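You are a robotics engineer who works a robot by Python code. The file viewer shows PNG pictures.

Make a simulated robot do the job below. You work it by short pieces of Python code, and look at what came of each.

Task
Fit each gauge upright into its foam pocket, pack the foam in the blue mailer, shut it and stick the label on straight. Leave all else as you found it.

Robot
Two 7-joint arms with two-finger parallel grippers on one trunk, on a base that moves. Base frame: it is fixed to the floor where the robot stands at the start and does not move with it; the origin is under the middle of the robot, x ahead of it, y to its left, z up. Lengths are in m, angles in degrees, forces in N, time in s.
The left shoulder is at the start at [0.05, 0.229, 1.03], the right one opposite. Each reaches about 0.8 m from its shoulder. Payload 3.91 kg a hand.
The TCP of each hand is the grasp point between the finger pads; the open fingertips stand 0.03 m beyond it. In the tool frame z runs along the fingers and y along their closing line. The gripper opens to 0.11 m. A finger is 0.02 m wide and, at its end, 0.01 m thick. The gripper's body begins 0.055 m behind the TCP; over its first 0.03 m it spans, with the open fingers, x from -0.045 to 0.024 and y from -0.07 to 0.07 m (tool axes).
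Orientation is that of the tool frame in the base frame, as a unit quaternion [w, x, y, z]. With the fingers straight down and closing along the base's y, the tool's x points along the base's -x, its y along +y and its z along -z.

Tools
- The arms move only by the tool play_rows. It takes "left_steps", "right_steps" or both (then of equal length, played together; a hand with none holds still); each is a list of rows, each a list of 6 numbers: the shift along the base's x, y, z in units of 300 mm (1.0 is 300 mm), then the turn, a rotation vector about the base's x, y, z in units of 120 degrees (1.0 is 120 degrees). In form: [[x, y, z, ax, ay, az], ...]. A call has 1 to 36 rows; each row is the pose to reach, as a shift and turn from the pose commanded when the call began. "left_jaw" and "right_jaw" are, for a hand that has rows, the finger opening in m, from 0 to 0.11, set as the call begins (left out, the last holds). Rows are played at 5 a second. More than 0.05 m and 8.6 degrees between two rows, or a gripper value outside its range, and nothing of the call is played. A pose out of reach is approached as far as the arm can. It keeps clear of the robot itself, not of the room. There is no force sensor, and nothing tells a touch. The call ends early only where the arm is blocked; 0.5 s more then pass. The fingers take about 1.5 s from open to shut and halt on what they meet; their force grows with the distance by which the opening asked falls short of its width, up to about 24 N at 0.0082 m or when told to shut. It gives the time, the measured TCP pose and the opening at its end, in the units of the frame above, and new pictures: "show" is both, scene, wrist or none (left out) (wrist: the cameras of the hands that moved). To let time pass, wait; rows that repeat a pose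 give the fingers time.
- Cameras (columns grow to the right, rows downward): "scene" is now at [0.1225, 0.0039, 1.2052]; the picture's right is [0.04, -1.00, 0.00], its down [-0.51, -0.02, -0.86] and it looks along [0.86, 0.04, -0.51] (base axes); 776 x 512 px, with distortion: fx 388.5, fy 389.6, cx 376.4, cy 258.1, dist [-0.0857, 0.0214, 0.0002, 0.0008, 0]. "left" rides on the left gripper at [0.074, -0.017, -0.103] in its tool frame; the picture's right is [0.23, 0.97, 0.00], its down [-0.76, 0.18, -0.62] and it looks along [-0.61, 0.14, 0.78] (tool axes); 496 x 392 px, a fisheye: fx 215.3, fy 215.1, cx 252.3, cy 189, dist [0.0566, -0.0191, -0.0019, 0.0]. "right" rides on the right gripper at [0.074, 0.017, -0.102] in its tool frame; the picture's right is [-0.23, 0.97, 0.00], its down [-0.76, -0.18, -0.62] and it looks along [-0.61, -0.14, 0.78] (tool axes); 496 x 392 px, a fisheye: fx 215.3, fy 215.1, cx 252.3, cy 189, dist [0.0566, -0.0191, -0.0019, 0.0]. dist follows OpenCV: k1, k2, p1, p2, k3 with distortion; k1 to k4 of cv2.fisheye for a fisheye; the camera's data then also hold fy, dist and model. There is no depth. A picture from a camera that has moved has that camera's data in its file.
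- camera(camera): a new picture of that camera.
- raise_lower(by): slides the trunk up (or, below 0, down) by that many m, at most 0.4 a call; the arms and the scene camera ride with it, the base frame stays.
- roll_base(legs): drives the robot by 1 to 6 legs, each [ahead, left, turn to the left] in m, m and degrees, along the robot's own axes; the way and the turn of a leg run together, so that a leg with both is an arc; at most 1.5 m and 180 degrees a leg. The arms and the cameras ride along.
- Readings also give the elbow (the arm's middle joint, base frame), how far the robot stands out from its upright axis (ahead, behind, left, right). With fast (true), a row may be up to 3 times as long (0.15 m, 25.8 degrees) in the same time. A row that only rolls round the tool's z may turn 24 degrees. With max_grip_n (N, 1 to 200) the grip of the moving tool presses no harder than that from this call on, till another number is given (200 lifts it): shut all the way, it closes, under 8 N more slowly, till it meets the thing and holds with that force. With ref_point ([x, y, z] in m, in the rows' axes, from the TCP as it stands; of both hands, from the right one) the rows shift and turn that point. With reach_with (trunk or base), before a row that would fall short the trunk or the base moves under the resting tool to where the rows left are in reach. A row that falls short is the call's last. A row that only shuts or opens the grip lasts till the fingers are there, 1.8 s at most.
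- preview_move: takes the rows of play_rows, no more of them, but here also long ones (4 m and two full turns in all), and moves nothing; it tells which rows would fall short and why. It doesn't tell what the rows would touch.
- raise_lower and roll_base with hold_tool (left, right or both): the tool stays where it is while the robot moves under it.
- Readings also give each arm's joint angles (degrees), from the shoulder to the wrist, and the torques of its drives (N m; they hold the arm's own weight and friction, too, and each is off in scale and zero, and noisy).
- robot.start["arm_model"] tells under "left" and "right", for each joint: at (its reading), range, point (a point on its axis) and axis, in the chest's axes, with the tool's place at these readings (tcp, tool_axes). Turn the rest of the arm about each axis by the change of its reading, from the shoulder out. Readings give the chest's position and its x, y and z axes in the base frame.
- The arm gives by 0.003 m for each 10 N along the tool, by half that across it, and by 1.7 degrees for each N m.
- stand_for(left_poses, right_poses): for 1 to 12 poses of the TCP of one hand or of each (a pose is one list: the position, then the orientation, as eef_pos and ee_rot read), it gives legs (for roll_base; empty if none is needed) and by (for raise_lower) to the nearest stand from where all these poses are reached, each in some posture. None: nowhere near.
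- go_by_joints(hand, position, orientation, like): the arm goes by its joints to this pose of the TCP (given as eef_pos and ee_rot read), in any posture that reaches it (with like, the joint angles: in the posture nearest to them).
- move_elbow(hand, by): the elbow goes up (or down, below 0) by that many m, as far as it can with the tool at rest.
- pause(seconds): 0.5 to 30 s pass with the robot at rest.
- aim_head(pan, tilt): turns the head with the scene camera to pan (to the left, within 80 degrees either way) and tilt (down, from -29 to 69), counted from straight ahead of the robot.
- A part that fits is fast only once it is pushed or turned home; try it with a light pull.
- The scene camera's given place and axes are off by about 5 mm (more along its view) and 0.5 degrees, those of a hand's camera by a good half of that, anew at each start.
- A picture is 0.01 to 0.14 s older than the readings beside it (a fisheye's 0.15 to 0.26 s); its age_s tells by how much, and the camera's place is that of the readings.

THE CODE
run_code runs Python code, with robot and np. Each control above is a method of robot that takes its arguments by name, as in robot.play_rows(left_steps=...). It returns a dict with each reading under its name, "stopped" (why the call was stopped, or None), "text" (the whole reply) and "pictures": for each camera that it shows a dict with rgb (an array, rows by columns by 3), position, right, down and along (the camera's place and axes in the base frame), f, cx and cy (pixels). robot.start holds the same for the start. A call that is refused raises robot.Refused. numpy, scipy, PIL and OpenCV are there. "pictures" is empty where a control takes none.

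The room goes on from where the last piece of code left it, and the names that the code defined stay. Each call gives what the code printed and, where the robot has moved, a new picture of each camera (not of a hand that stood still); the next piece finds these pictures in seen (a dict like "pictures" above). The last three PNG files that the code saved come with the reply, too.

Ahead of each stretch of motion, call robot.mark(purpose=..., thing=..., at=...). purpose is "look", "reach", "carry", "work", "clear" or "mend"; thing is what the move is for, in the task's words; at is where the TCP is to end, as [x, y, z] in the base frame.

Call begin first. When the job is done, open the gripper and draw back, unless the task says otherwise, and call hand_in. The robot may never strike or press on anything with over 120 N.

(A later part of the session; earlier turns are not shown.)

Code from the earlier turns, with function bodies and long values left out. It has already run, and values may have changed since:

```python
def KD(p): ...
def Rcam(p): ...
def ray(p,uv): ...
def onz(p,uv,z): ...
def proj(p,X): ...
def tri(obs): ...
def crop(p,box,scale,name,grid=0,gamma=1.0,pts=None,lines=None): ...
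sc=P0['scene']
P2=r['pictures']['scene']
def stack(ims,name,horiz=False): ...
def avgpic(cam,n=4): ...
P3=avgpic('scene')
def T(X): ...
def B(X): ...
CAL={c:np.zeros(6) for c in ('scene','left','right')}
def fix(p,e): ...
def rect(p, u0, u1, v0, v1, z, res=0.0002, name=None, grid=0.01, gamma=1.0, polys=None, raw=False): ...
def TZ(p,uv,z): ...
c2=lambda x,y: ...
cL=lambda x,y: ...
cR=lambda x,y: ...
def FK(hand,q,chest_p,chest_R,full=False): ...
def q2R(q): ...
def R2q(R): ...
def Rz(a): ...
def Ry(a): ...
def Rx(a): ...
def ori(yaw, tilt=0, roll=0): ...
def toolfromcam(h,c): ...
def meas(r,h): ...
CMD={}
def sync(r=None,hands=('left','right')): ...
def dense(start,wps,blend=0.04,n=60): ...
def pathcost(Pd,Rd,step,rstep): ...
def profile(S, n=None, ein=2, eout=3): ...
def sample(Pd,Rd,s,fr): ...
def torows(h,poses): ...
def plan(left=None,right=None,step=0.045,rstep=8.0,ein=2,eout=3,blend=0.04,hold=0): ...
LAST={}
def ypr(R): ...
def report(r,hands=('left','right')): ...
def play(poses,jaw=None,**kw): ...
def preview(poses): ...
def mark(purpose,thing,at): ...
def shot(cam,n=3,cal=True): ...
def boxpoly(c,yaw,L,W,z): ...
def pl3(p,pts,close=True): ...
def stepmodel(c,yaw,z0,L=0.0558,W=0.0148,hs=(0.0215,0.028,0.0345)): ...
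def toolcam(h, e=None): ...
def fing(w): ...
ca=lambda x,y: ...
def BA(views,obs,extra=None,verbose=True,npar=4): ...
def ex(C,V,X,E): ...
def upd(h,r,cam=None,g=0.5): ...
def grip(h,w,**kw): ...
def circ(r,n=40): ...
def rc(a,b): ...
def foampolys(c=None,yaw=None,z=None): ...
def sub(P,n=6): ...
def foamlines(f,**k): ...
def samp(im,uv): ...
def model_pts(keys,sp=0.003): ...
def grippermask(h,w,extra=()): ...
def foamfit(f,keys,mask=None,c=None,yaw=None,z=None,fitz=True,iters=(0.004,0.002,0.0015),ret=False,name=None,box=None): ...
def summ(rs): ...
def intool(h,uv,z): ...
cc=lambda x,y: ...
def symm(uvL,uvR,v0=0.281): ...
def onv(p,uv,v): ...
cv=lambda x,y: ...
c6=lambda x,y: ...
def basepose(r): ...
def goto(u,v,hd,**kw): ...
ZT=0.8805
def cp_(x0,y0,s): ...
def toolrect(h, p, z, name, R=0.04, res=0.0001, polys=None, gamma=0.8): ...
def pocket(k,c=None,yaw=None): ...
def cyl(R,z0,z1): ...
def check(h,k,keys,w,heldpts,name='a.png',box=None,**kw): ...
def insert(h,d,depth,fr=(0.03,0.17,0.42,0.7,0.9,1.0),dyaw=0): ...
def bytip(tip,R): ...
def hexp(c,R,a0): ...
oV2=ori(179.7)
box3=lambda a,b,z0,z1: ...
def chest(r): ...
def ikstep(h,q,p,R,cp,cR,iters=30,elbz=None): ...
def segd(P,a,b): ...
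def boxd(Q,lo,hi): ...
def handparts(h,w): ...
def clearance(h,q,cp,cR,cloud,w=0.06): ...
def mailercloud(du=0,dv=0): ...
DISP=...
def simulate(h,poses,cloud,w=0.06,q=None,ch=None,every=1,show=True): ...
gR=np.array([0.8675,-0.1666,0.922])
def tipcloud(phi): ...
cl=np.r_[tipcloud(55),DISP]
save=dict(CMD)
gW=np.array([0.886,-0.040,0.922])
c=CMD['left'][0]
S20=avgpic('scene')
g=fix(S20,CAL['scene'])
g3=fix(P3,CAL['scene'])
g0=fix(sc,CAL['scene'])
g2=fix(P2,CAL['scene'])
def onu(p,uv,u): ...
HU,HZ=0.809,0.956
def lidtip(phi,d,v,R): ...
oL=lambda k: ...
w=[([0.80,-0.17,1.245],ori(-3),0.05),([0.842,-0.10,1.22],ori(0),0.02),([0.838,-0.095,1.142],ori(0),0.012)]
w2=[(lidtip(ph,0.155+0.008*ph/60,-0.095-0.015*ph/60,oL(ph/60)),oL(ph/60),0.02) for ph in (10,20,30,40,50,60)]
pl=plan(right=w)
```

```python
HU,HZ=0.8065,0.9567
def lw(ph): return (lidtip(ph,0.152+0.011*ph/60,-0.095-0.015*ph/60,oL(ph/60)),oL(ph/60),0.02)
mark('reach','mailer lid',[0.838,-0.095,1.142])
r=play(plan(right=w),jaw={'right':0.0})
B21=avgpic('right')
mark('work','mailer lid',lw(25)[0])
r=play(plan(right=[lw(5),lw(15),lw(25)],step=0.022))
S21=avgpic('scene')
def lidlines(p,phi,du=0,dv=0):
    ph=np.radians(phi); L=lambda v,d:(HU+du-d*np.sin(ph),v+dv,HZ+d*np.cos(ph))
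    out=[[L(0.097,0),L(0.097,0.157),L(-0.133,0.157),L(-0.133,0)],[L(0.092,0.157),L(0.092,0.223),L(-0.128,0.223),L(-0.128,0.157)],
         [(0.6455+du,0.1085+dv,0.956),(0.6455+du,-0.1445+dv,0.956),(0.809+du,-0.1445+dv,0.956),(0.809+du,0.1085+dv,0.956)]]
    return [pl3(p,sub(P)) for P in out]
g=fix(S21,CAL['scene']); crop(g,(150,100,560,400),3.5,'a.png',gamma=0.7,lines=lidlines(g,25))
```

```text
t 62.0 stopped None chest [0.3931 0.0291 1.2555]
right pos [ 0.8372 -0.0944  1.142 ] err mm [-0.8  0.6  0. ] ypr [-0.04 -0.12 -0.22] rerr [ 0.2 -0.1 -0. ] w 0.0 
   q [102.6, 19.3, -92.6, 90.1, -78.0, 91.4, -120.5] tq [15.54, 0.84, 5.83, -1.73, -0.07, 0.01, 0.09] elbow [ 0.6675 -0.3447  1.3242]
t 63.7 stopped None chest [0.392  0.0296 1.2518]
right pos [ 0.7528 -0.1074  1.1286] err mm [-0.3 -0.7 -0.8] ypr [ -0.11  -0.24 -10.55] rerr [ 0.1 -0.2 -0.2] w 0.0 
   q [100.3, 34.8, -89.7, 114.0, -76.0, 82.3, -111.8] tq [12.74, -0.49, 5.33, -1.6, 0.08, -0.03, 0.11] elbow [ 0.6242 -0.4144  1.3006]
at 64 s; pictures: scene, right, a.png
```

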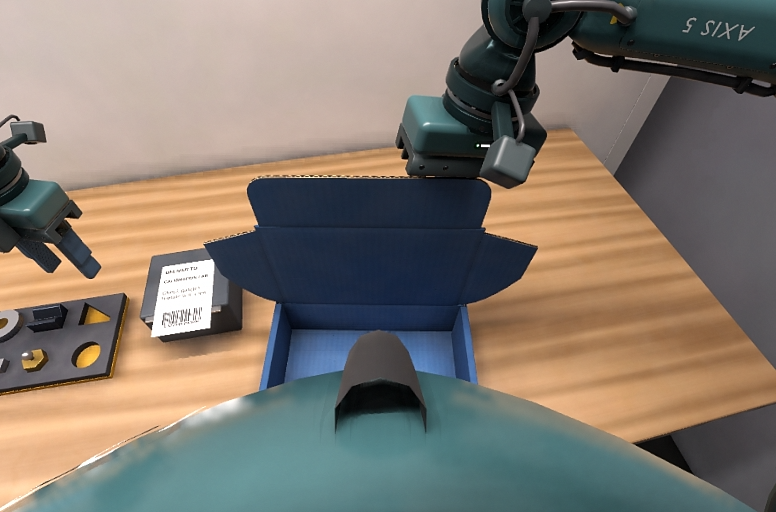

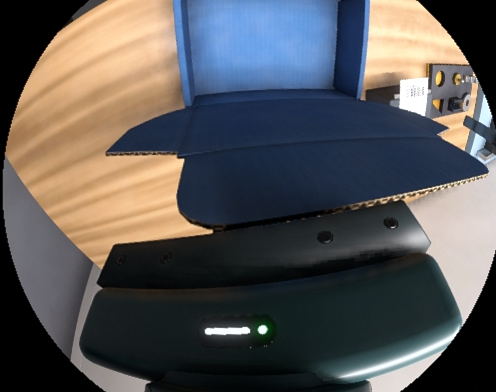

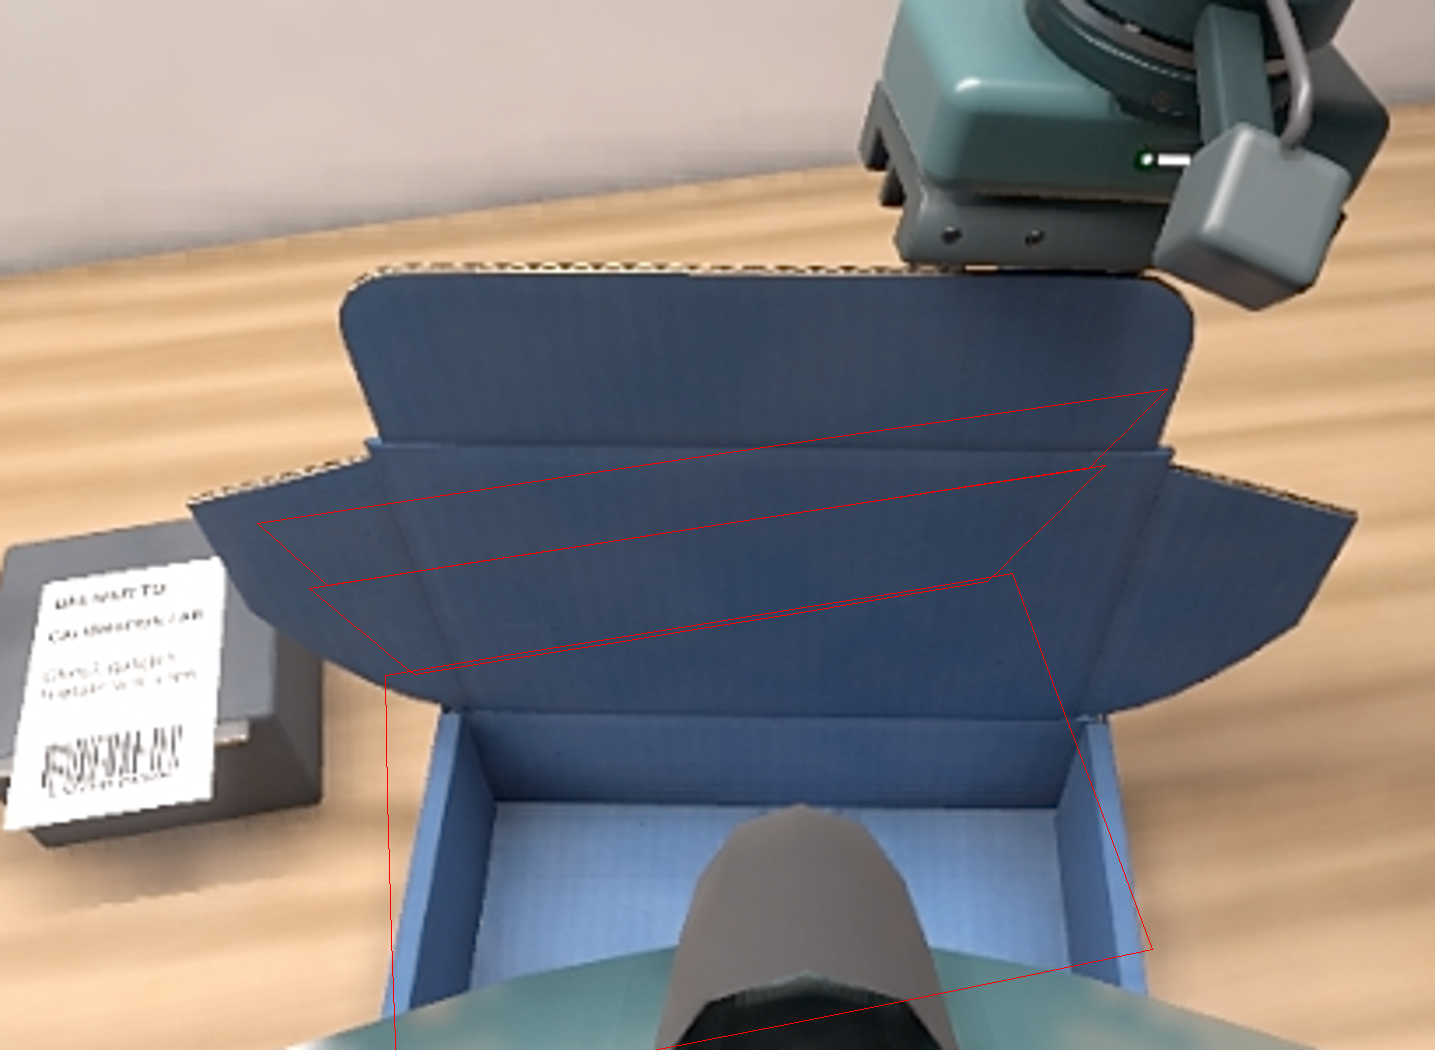

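```python
A22=avgpic('left'); B22=avgpic('right'); fl=fix(A22,CAL['left']); fr=fix(B22,CAL['right'])
cs=cp_(150,100,3.5)
for n,xy in dict(hingeL=(465,711),hingeR=(1085,718),wallL=(442,712),wallR=(1106,723)).items(): print(n,TZ(g,cs(*xy),0.9567))
for n,xy in dict(floorL=(497,802),floorR=(1057,808)).items(): print(n,TZ(g,cs(*xy),0.8845))
crop(B22,(90,0,496,240),3.6,'a.png',grid=20,gamma=0.7)
crop(A22,(360,40,496,260),6,'b.png',grid=10,gamma=0.6)
```

```text
hingeL [0.7862 0.0785 0.9567]
hingeR [ 0.7372 -0.1512  0.9567]
wallL [0.7875 0.0872 0.9567]
wallR [ 0.7335 -0.1583  0.9567]
floorL [0.7862 0.0788 0.8845]
floorR [ 0.7373 -0.1519  0.8845]
at 64 s; pictures: a.png, b.png
```

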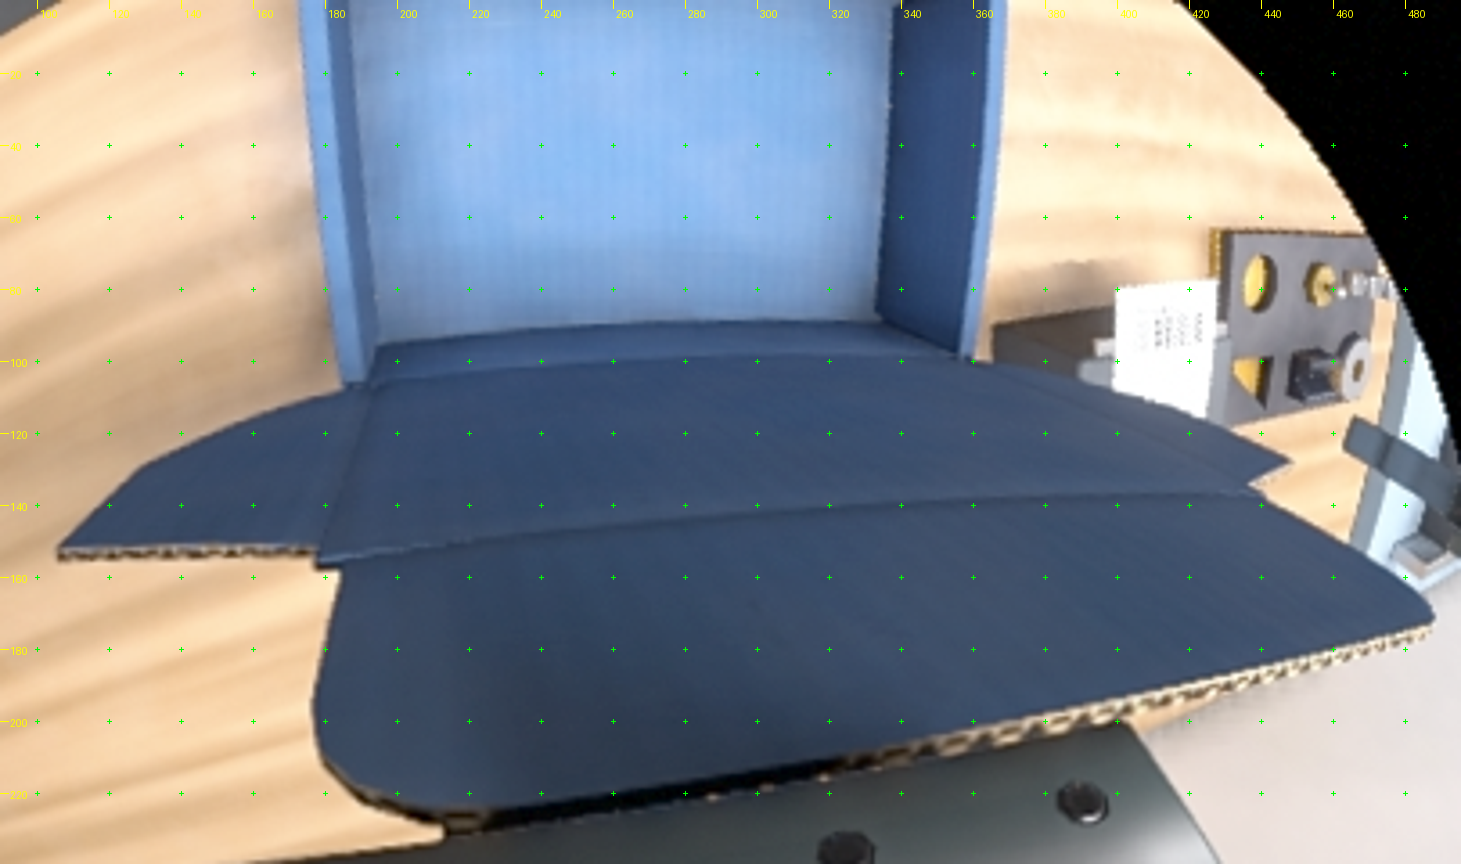

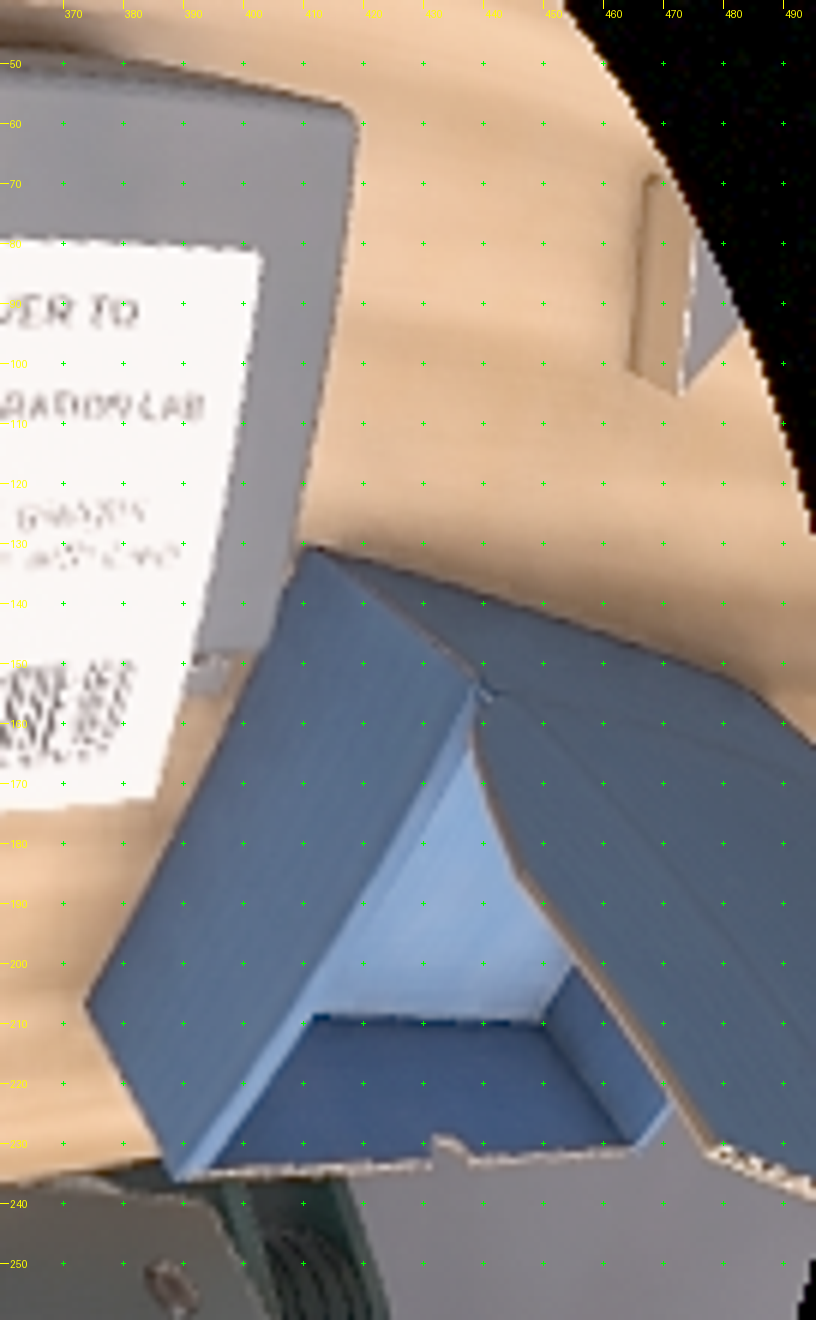

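```python
cr=cp_(90,0,3.6); cl_=cp_(360,40,6)
for n,o in dict(creaseR=[(g,cs(1173,449)),(fr,cr(315,568))],creaseL=[(g,cs(365,440)),(fr,cr(1265,493))],wingL=[(g,cs(188,505)),(fr,cr(1293,461)),(fl,cl_(705,1152))],wingR=[(g,cs(1357,519)),(fr,cr(55,550))],hingeL=[(g,cs(465,711)),(fr,cr(958,355))]).items():
    x_,e_=tri(o); print(n,T(x_),e_)
print('wedge apex',TZ(fl,cl_(632,372),ZT),TZ(fl,cl_(680,398),0.9005),TZ(fl,cl_(645,178),ZT))
def boxcloud(hc,yaw,phi):
    c=tipcloud(phi)-[0.8075,-0.018,0]; return c@Rz(yaw).T+[hc[0],hc[1],0]
save=dict(CMD); ch=chest(LAST['r'])
for hc,yaw in (((0.7617,-0.0364),-12),((0.737,-0.038),0)):
    cl=np.r_[boxcloud(hc,yaw,3),DISP]; print('box',hc,yaw)
    for nm,tip,o in (('wedge',gW-[0,0,0.03],ori(133)),('ring',gR-[0,0,0.027],ori(90,25)),('ring',gR-[0,0,0.027],ori(75,25)),('ring',gR-[0,0,0.027],ori(75,33))):
        CMD.update(save)
        pl=plan(left=[([0.93,0.18,1.05],ori(140,0),0.06),(bytip(tip,o)+[0.01,0,0.07],o,0.02),(bytip(tip,o),o)])
        print(nm,ypr(o)); simulate('left',pl['left'][::2]+pl['left'][-1:],cl,0.065,every=2)
CMD.update(save)
```

```text
creaseR [ 0.7299 -0.1475  1.114 ] [array([0.6, 0.1]), array([1. , 0.1])]
creaseL [0.7765 0.0776 1.1137] [array([0.5, 1.7]), array([0.8, 1.7])]
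wingL [0.791  0.1385 1.0839] [array([0.8, 0.9]), array([0.5, 1.3]), array([-0.7,  0.3])]
wingR [ 0.7174 -0.2093  1.0839] [array([ 0.3, -0.2]), array([ 0.4, -0.2])]
hingeL [0.7837 0.0775 0.9577] [array([0.7, 1.1]), array([0.7, 0.9])]
wedge apex [ 0.8488 -0.0332  0.8805] [ 0.8488 -0.0338  0.9005] [ 0.9062 -0.0229  0.8805]
box (0.7617, -0.0364) -12
wedge [133.   0.   0.]
0 [0.854 0.31  1.05 ] e0.000 q [ 91  76 -93 112 -91  88  25] elb [0.64 0.52 1.25] {'t+': 0.067, 'f+': 0.089, 't-': 0.094}
2 [0.923 0.151 1.042] e0.000 q [ 89  45 -93  93 -91  87  19] elb [0.75 0.4  1.25] {'body': 0.053, 't+': 0.06, 't-': 0.063}
4 [ 0.899 -0.018  0.998] e0.000 q [ 85  18 -94  80 -94  83  27] elb [0.79 0.26 1.22] {'fore': 0.048, 'body': 0.057, 'wrist': 0.089}
6 [ 0.886 -0.04   0.922] e0.000 q [ 78  13 -98  74 -99  77  27] elb [0.79 0.23 1.18] {'fore': 0.027, 'body': 0.044, 'elbow': 0.075}
ring [90. 25.  0.]
0 [0.854 0.311 1.05 ] e0.000 q [ 91  76 -93 112 -91  88  25] elb [0.63 0.52 1.25] {'t+': 0.067, 'f+': 0.089, 't-': 0.095}
2 [0.923 0.157 1.045] e0.000 q [ 89  47 -92  95 -90  85  16] elb [0.75 0.41 1.25] {'body': 0.051, 't+': 0.062, 't-': 0.067}
4 [ 0.9   -0.009  1.017] e0.000 q [ 84  29 -91  90 -94  72   5] elb [0.79 0.32 1.22] {'body': 0.042, 'fore': 0.06, 'wrist': 0.075}
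6 [ 0.874 -0.154  0.964] e0.000 q [ 76   8 -90  73 -96  59 -16] elb [0.78 0.21 1.18] {'fore': 0.011, 'body': 0.049, 'elbow': 0.052}
8 [ 0.868 -0.154  0.922] e0.000 q [ 72   7 -92  71 -99  55 -17] elb [0.78 0.21 1.15] {'fore': 0.002, 'elbow': 0.034, 'body': 0.041}
ring [75. 25.  0.]
0 [0.854 0.311 1.05 ] e0.000 q [ 91  76 -93 112 -91  88  25] elb [0.63 0.52 1.25] {'t+': 0.067, 'f+': 0.089, 't-': 0.095}
2 [0.923 0.158 1.045] e0.000 q [ 89  47 -92  95 -90  85  14] elb [0.75 0.41 1.25] {'body': 0.052, 't+': 0.062, 't-': 0.067}
4 [0.905 0.01  1.021] e0.000 q [ 84  31 -90  89 -91  74  -3] elb [0.78 0.33 1.22] {'body': 0.048, 'fore': 0.075, 'rail': 0.078}
6 [ 0.884 -0.135  0.995] e0.000 q [ 78  10 -87  70 -88  67 -32] elb [0.79 0.22 1.19] {'fore': 0.029, 'elbow': 0.067, 'body': 0.071}
8 [ 0.871 -0.154  0.922] e0.000 q [ 71   5 -90  63 -90  60 -40] elb [0.78 0.19 1.15] {'fore': 0.004, 'elbow': 0.024, 'upper': 0.039}
ring [75. 33.  0.]
0 [0.854 0.311 1.05 ] e0.000 q [ 91  76 -93 112 -91  88  25] elb [0.64 0.52 1.25] {'t+': 0.067, 'f+': 0.089, 't-': 0.094}
2 [0.923 0.154 1.045] e0.000 q [ 89  47 -92  95 -90  85  14] elb [0.75 0.41 1.25] {'body': 0.051, 't+': 0.063, 't-': 0.066}
4 [0.905 0.011 1.019] e0.000 q [ 83  33 -89  91 -90  71  -5] elb [0.78 0.34 1.22] {'body': 0.046, 'rail': 0.077, 'fore': 0.079}
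6 [ 0.885 -0.131  0.994] e0.000 q [ 75  14 -85  73 -85  62 -36] elb [0.79 0.24 1.18] {'fore': 0.039, 'body': 0.07, 'elbow': 0.072}
8 [ 0.872 -0.151  0.92 ] e0.000 q [ 68   9 -87  65 -87  55 -46] elb [0.77 0.22 1.14] {'fore': -0.002, 'elbow': 0.03, 'upper': 0.045}
box (0.737, -0.038) 0
wedge [133.   0.   0.]
0 [0.854 0.31  1.05 ] e0.000 q [ 91  76 -93 112 -91  88  25] elb [0.64 0.52 1.25] {'t+': 0.067, 'f+': 0.089, 't-': 0.094}
2 [0.923 0.151 1.042] e0.000 q [ 89  45 -93  93 -91  87  19] elb [0.75 0.4  1.25] {'t+': 0.06, 't-': 0.063, 'f+': 0.081}
4 [ 0.899 -0.018  0.998] e0.000 q [ 85  18 -94  80 -94  83  27] elb [0.79 0.26 1.22] {'body': 0.083, 'fore': 0.092, 'rail': 0.117}
6 [ 0.886 -0.04   0.922] e0.000 q [ 78  13 -98  74 -99  77  27] elb [0.79 0.23 1.18] {'body': 0.066, 'fore': 0.072, 'elbow': 0.084}
ring [90. 25.  0.]
0 [0.854 0.311 1.05 ] e0.000 q [ 91  76 -93 112 -91  88  25] elb [0.63 0.52 1.25] {'t+': 0.067, 'f+': 0.089, 't-': 0.095}
2 [0.923 0.157 1.045] e0.000 q [ 89  47 -92  95 -90  85  16] elb [0.75 0.41 1.25] {'t+': 0.062, 't-': 0.067, 'f+': 0.084}
4 [ 0.9   -0.009  1.017] e0.000 q [ 84  29 -91  90 -94  72   5] elb [0.79 0.32 1.22] {'body': 0.082, 'fore': 0.104, 'rail': 0.109}
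6 [ 0.874 -0.154  0.964] e0.000 q [ 76   8 -90  73 -96  59 -16] elb [0.78 0.21 1.18] {'fore': 0.056, 'elbow': 0.061, 'body': 0.066}
8 [ 0.868 -0.154  0.922] e0.000 q [ 72   7 -92  71 -99  55 -17] elb [0.78 0.21 1.15] {'elbow': 0.042, 'fore': 0.045, 'upper': 0.056}
ring [75. 25.  0.]
0 [0.854 0.311 1.05 ] e0.000 q [ 91  76 -93 112 -91  88  25] elb [0.63 0.52 1.25] {'t+': 0.067, 'f+': 0.089, 't-': 0.095}
2 [0.923 0.158 1.045] e0.000 q [ 89  47 -92  95 -90  85  14] elb [0.75 0.41 1.25] {'t+': 0.062, 't-': 0.067, 'f+': 0.084}
4 [0.905 0.01  1.021] e0.000 q [ 84  31 -90  89 -91  74  -3] elb [0.78 0.33 1.22] {'body': 0.091, 'rail': 0.115, 'fore': 0.118}
6 [ 0.884 -0.135  0.995] e0.000 q [ 78  10 -87  70 -88  67 -32] elb [0.79 0.22 1.19] {'fore': 0.072, 'elbow': 0.077, 'body': 0.081}
8 [ 0.871 -0.154  0.922] e0.000 q [ 71   5 -90  63 -90  60 -40] elb [0.78 0.19 1.15] {'elbow': 0.031, 'upper': 0.045, 'fore': 0.046}
ring [75. 33.  0.]
0 [0.854 0.311 1.05 ] e0.000 q [ 91  76 -93 112 -91  88  25] elb [0.64 0.52 1.25] {'t+': 0.067, 'f+': 0.089, 't-': 0.094}
2 [0.923 0.154 1.045] e0.000 q [ 89  47 -92  95 -90  85  14] elb [0.75 0.41 1.25] {'t+': 0.063, 't-': 0.066, 'f+': 0.084}
4 [0.905 0.011 1.019] e0.000 q [ 83  33 -89  91 -90  71  -5] elb [0.78 0.34 1.22] {'body': 0.091, 'rail': 0.115, 'f+': 0.119}
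6 [ 0.885 -0.131  0.994] e0.000 q [ 75  14 -85  73 -85  62 -36] elb [0.79 0.24 1.18] {'elbow': 0.081, 'fore': 0.082, 'body': 0.084}
8 [ 0.872 -0.151  0.92 ] e0.000 q [ 68   9 -87  65 -87  55 -46] elb [0.77 0.22 1.14] {'elbow': 0.034, 'fore': 0.042, 'upper': 0.049}
at 64 s; pictures: none, as the robot has not moved
```

```python
mark('work','mailer',[0.745,-0.02,1.14])
r=play(plan(right=[([0.785,-0.075,1.142],ori(0),0.015),([0.80,-0.02,1.142],ori(0),0.012),([0.745,-0.02,1.14],ori(0))],step=0.02),jaw={'right':0.11})
S23=avgpic('scene'); g=fix(S23,CAL['scene'])
crop(g,(150,100,560,400),3.5,'a.png',gamma=0.7,lines=lidlines(g,2,du=-0.069,dv=-0.005))
```

```text
t 66.2 stopped None chest [0.392  0.0296 1.2521]
right pos [ 0.746  -0.0199  1.1408] err mm [1.  0.1 0.8] ypr [-0.27 -0.12 -0.11] rerr [ 0.1 -0.1 -0.3] w 0.1101 
   q [105.4, 13.2, -91.1, 105.5, -75.0, 88.3, -99.1] tq [13.71, 1.27, 6.16, -1.56, 0.1, 0.0, 0.15] elbow [ 0.6821 -0.3142  1.3311]
at 66 s; pictures: scene, right, a.png
```

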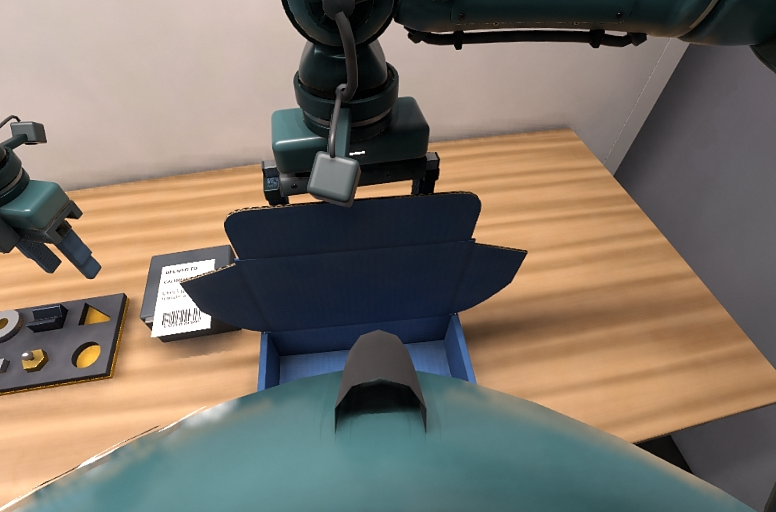

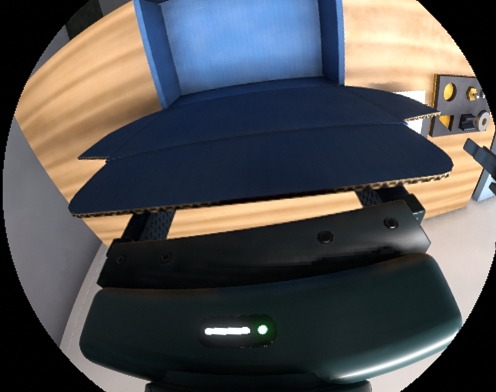

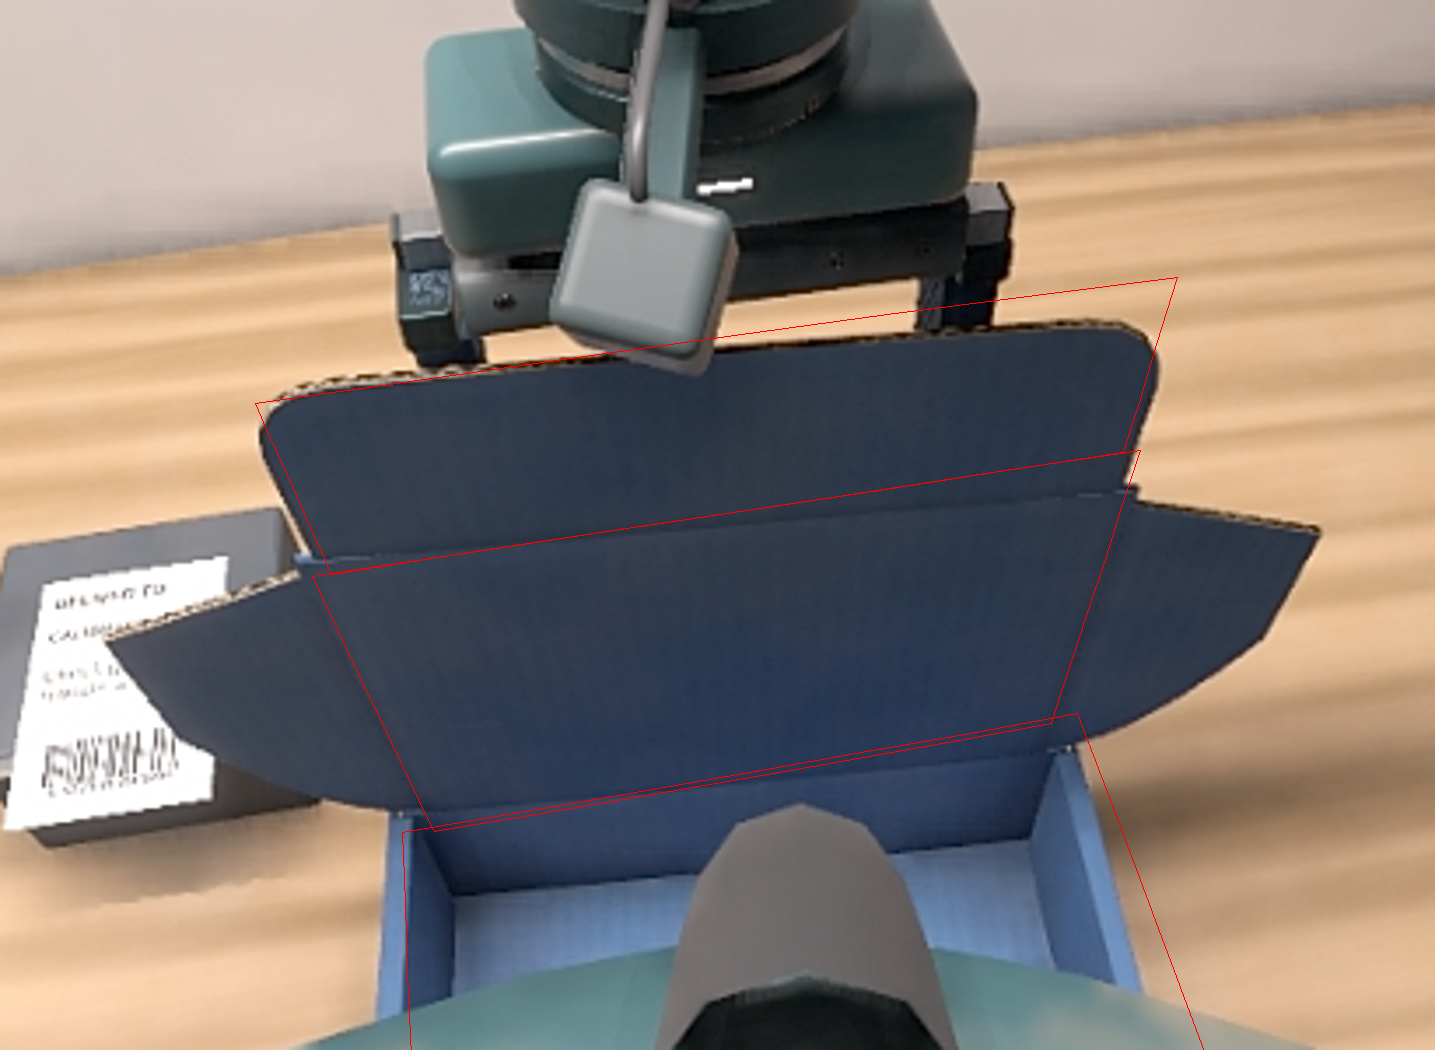

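```python
hl=TZ(g,cs(412,815),0.9567); hr=TZ(g,cs(1053,753),0.9567); print(hl,hr,np.degrees(np.arctan2(-(hl-hr)[0],(hl-hr)[1])),TZ(g,cs(453,893),0.8845),TZ(g,cs(1030,838),0.8845))
HC=((hl+hr)/2)[:2]; BYAW=float(np.degrees(np.arctan2(-(hl-hr)[0],(hl-hr)[1])))
cl=np.r_[boxcloud(HC,BYAW,2),DISP]
plr=plan(right=[([0.765,-0.03,1.235],ori(0),0.025),([0.66,-0.33,1.235],ori(-15))])
simulate('right',plr['right'],cl,0.11,every=3)
mark('clear','mailer',[0.66,-0.33,1.235])
r=play(plr)
oW=ori(133.5); gW=np.array([0.886,-0.040,0.922])
pl=plan(left=[([0.90,0.15,1.05],ori(145),0.06),(gW+[0,0,0.065],oW)])
simulate('left',pl['left'],cl,0.065,every=3)
mark('reach','wedge gauge',gW)
r=play(pl,jaw={'left':0.064})
A24=avgpic('left'); f=fix(A24,CAL['left']); pt,Rt=toolfromcam('left',A24); print(pt,ypr(Rt))
rect(f,0.835,0.925,-0.085,0.005,0.9005,res=0.0001,name='a.png',gamma=0.8)
```

```text
[0.7459 0.0998 0.9567] [ 0.7253 -0.1348  0.9567] -5.005217746010088 [0.7483 0.0992 0.8845] [ 0.7264 -0.1368  0.8845]
0 [ 0.749 -0.022  1.161] e0.000 q [ 107   13  -89  103  -73   91 -101] elb [ 0.67 -0.31  1.34] {'f+': 0.002, 't+': 0.003, 't-': 0.013}
3 [ 0.745 -0.088  1.235] e0.000 q [ 113   24  -84  104  -65   99 -105] elb [ 0.64 -0.36  1.37] {'t+': 0.022, 't-': 0.026, 'f+': 0.043}
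6 [ 0.702 -0.209  1.235] e0.000 q [ 114   48  -83  117  -64  104 -109] elb [ 0.55 -0.46  1.34] {'t+': 0.025, 'f+': 0.043, 'rail': 0.095}
9 [ 0.665 -0.317  1.235] e0.000 q [ 114   68  -82  120  -66  111 -120] elb [ 0.46 -0.5   1.31] {'f+': 0.129, 't+': 0.13, 'rail': 0.151}
10 [ 0.66  -0.33   1.235] e0.000 q [ 114   71  -82  120  -66  112 -121] elb [ 0.45 -0.51  1.3 ] {'f+': 0.143, 't+': 0.144, 'rail': 0.162}
t 68.8 stopped None chest [0.3918 0.0296 1.2514]
right pos [ 0.6594 -0.3307  1.2348] err mm [-0.6 -0.7 -0.2] ypr [-14.72  -0.23  -0.02] rerr [-0.  -0.2  0.3] w 0.1101 
   q [114.0, 70.9, -81.3, 120.6, -66.0, 112.1, -121.3] tq [8.62, -2.63, 4.88, -2.29, -0.15, 0.12, 0.09] elbow [ 0.4471 -0.5076  1.3039]
0 [0.849 0.31  1.05 ] e0.000 q [ 91  77 -93 113 -91  88  26] elb [0.63 0.52 1.25] {'t+': 0.067, 'f+': 0.089, 't-': 0.094}
3 [0.886 0.194 1.05 ] e0.000 q [ 90  55 -92 105 -90  88  30] elb [0.72 0.45 1.25] {'t-': 0.066, 't+': 0.066, 'body': 0.067}
6 [0.895 0.076 1.025] e0.000 q [ 88  35 -93  94 -92  85  31] elb [0.78 0.35 1.24] {'t-': 0.054, 'f-': 0.07, 'body': 0.075}
9 [ 0.887 -0.027  0.991] e0.000 q [ 84  17 -95  81 -94  83  30] elb [0.79 0.26 1.22] {'fore': 0.066, 'body': 0.073, 'wrist': 0.107}
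10 [ 0.886 -0.04   0.987] e0.000 q [ 84  15 -95  79 -95  83  29] elb [0.79 0.24 1.22] {'fore': 0.061, 'body': 0.072, 'elbow': 0.097}
t 71.6 stopped None chest [0.3935 0.0295 1.2566]
left pos [ 0.8857 -0.0403  0.9859] err mm [-0.3 -0.3 -1.1] ypr [133.33  -0.19   0.17] rerr [ 0.3  0.  -0.2] w 0.0638 
   q [82.8, 14.4, -94.2, 78.6, -95.7, 82.9, 29.4] tq [12.73, 0.15, 6.47, 0.77, -0.03, -0.14, -0.03] elbow [0.7971 0.2401 1.2159]
[ 0.8866 -0.039   0.9852] [133.32  -0.19   0.08]
at 72 s; pictures: scene, right, left, a.png
```

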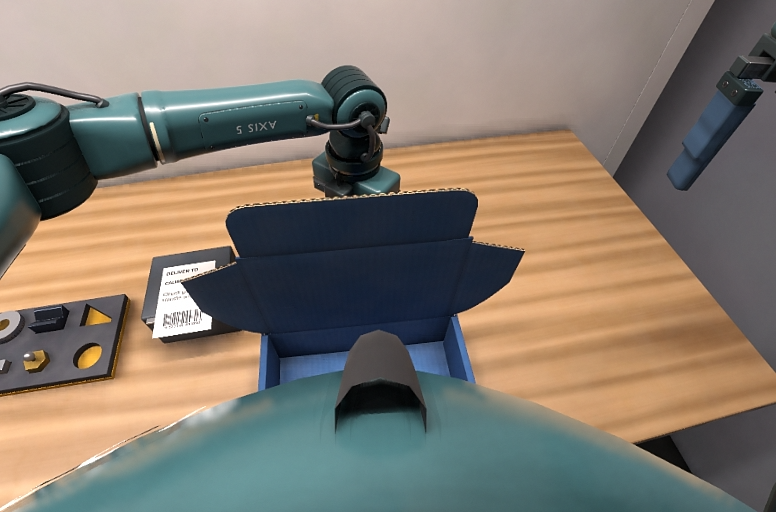

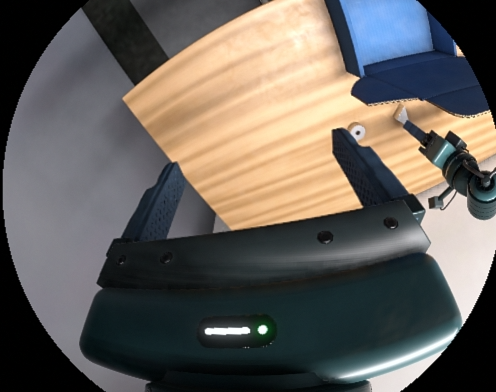

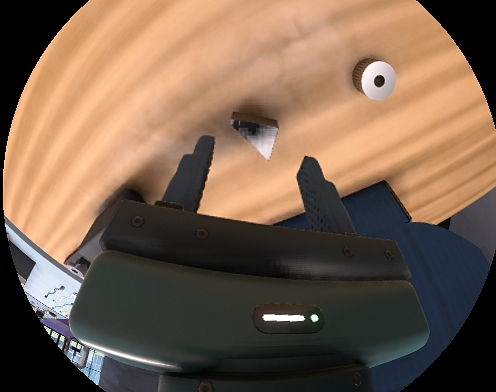

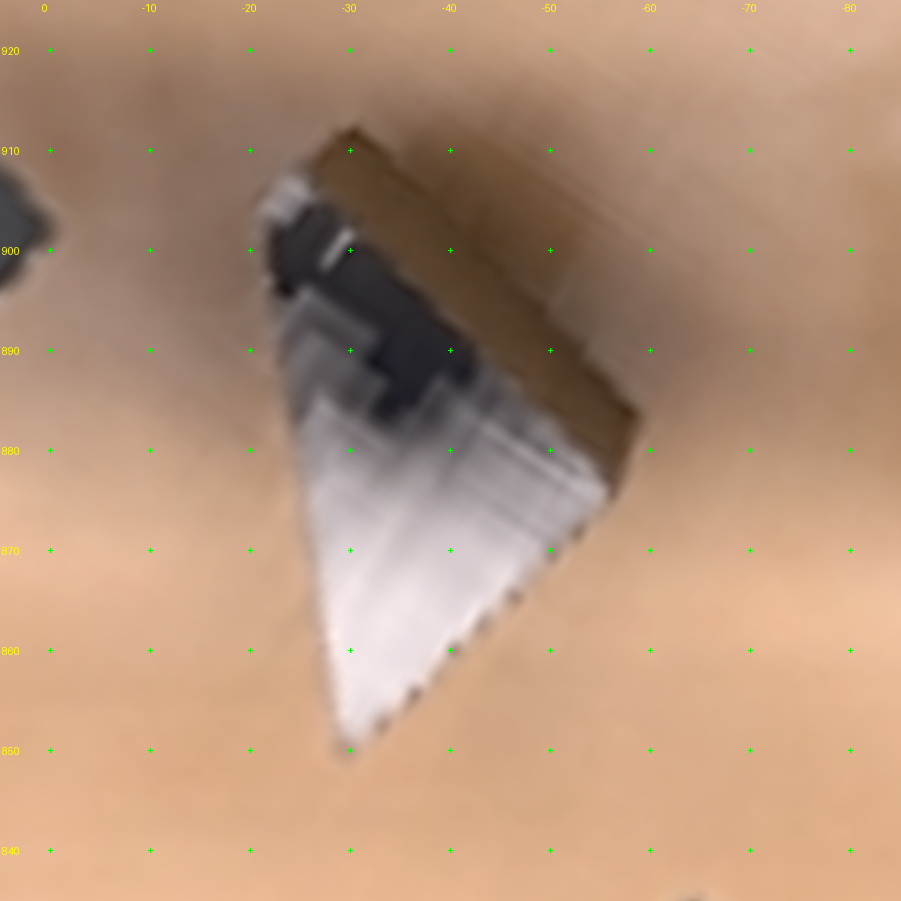

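```python
oW=ori(133.9); gW=np.array([0.8879,-0.0379,0.923])
mark('reach','wedge gauge',gW)
r=play(plan(left=[(gW,oW)],step=0.03))
r=grip('left',0.0)
A25=avgpic('left'); pt,Rt=toolfromcam('left',A25); print(pt,ypr(Rt))
toolrect('left',A25,0.0205,'a.png',R=0.045,gamma=0.7)
f24=fix(A24,CAL['left']); rect(f24,0.835,0.9,-0.2,-0.135,0.9018,res=0.0001,name='b.png',polys=[[np.array([0.8675,-0.1666])+p for p in circ(0.0193)]])
```

```text
t 72.9 stopped None chest [0.3935 0.0293 1.2566]
left pos [ 0.8882 -0.038   0.923 ] err mm [ 0.3 -0.1  0. ] ypr [133.84   0.07   0.15] rerr [ 0.1 -0.2 -0.1] w 0.0638 
   q [76.9, 13.1, -97.2, 74.1, -99.8, 77.0, 28.0] tq [13.13, 0.31, 5.98, 0.77, -0.06, -0.08, -0.05] elbow [0.7932 0.2376 1.1811]
t 73.9 stopped None chest [0.3935 0.0293 1.2566]
left pos [ 0.8882 -0.0379  0.923 ] err mm [0.3 0.  0. ] ypr [133.84   0.07   0.15] rerr [ 0.1 -0.2 -0.1] w 0.0455 
   q [76.9, 13.1, -97.2, 74.1, -99.8, 77.0, 28.0] tq [12.64, 0.28, 6.15, 0.96, -0.04, -0.06, -0.11] elbow [0.7932 0.2376 1.1811]
[ 0.8884 -0.0371  0.9238] [133.78  -0.23   0.01]
at 74 s; pictures: scene, left, a.png, b.png
```

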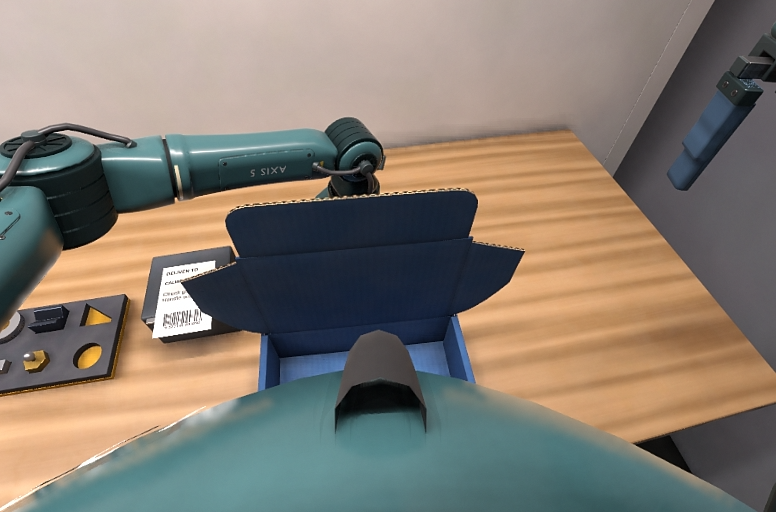

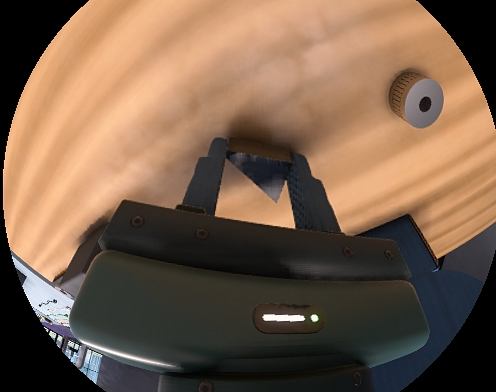

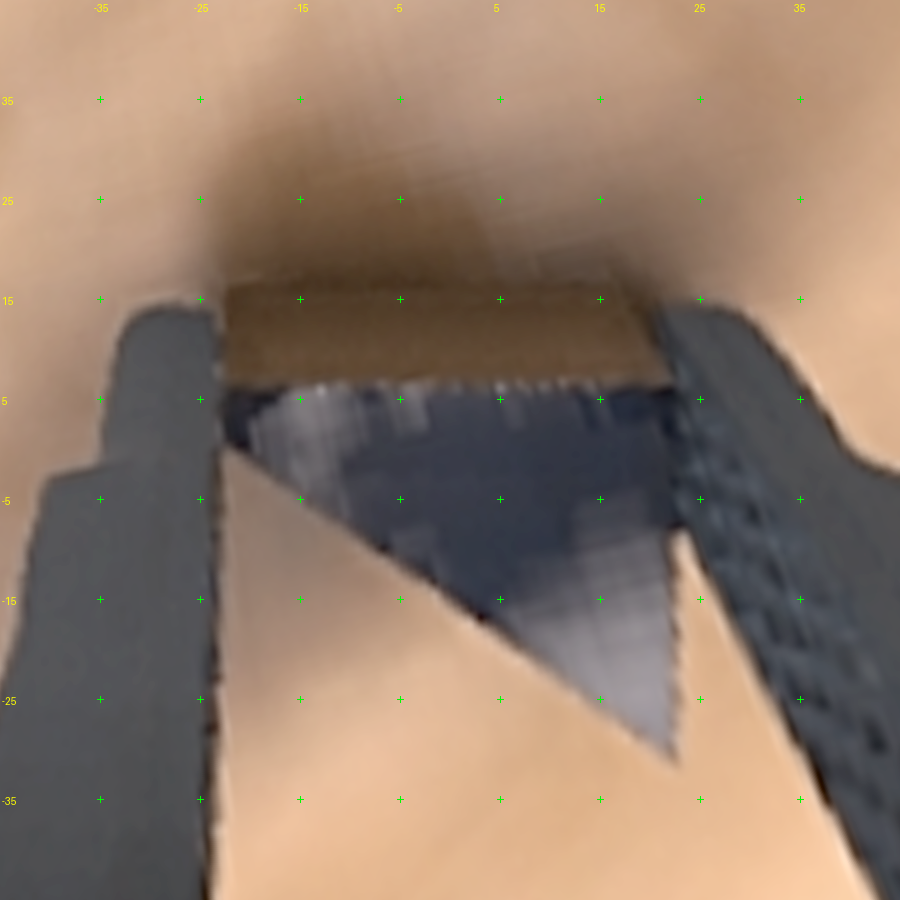

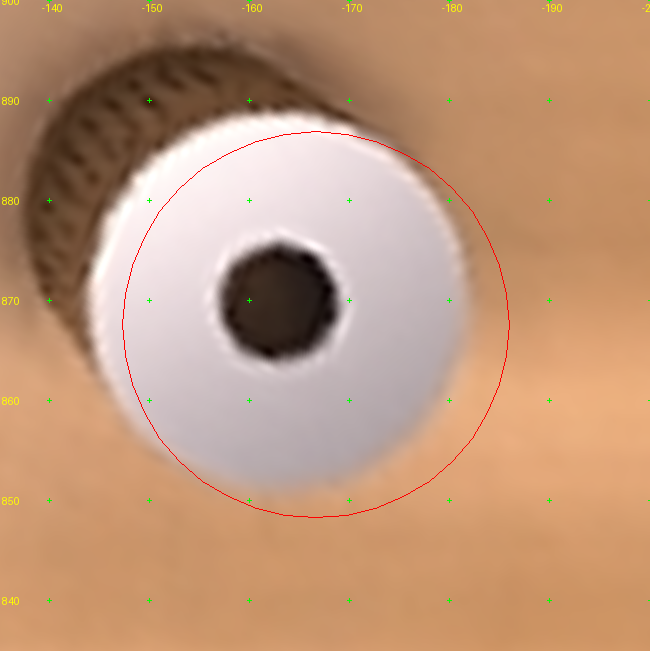

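```python
oW2=ori(-0.25); tW=np.array([0.8495,0.3724,0.9485])
pl=plan(left=[(gW+[0.008,0,0.105],ori(122),0.04),([0.895,0.22,1.03],ori(48),0.06),([0.853,0.366,1.0],ori(4),0.025),(tW,oW2)],step=0.042)
simulate('left',pl['left'],cl,0.046,every=3)
preview(pl)
mark('carry','wedge gauge',tW-[0,0,0.018])
r=play(pl)
WEDGE=[(x_,y_,z_) for x_,y_ in ((0.007,-0.023),(0.007,0.023),(-0.033,0.023),(-0.001,-0.023)) for z_ in (0.02,0.043)]
A26,x,pt,Rt,pk=check('left','tri',['edge','sring'],0.0455,WEDGE)
f=fix(A26,CAL['left']); print('pocket',pk)
pp=[p[:2] for p in foampolys(c=x[:2],yaw=x[3])['tri']]
stack([rect(f,pk[0]-0.035,pk[0]+0.035,pk[1]-0.035,pk[1]+0.035,pt[2]-dz,res=0.0001,polys=[pp],gamma=0.6) for dz in (0.0205,0.0425)],'b.png',True)
```

```text
0 [ 0.889 -0.038  0.943] e0.000 q [ 79  14 -96  76 -98  79  26] elb [0.79 0.24 1.2 ] {'fore': 0.059, 'body': 0.073, 'elbow': 0.078}
3 [ 0.896 -0.004  1.028] e0.000 q [ 87  21 -93  84 -93  86   7] elb [0.8  0.28 1.24] {'body': 0.078, 'fore': 0.084, 'rail': 0.115}
6 [0.896 0.077 1.029] e0.000 q [ 87  35 -93  95 -93  86 -20] elb [0.78 0.35 1.24] {'t+': 0.077, 't-': 0.078, 'body': 0.08}
9 [0.895 0.158 1.03 ] e0.000 q [ 88  49 -94 101 -93  85 -50] elb [0.75 0.42 1.25] {'t+': 0.046, 't-': 0.046, 'f+': 0.068}
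12 [0.888 0.238 1.025] e0.000 q [ 88  62 -95 105 -93  84 -83] elb [0.7  0.47 1.25] {'t+': 0.041, 't-': 0.041, 'cam': 0.062}
15 [0.867 0.316 1.01 ] e0.000 q [  86   74  -96  108  -94   81 -116] elb [0.64 0.51 1.25] {'t-': 0.028, 'f-': 0.049, 't+': 0.069}
18 [0.85  0.371 0.962] e0.000 q [  81   81 -100  106  -97   73 -142] elb [0.61 0.53 1.24] {'f-': 0.061, 't-': 0.067, 'body': 0.07}
19 [0.85  0.372 0.948] e0.000 q [  80   81 -101  105  -97   71 -143] elb [0.61 0.53 1.24] {'body': 0.059, 'f-': 0.062, 't-': 0.068}
20 rows; every row is in reach
t 78.4 stopped None chest [0.3941 0.0303 1.2539]
left pos [0.8503 0.3716 0.9495] err mm [ 0.8 -0.8  1. ] ypr [-0.27  0.    0.  ] rerr [ 0.  0. -0.] w 0.0455 
   q [78.5, 80.6, -98.7, 105.3, -97.3, 71.4, -142.8] tq [7.06, 2.8, 6.72, 1.55, 0.11, 0.09, -0.01] elbow [0.614  0.5267 1.2384]
foam centre [0.8251 0.4402] z 0.8991 yaw -0.16 bias 0.52mm n 123 med res 0.11 mm
tool [0.851  0.3715 0.9482] [-0.19  0.05 -0.08] pocket in tool [-0.0074 -0.0012  0.0491]
pocket [0.8583 0.3703 0.8991]
at 78 s; pictures: scene, left, a.png, b.png
```

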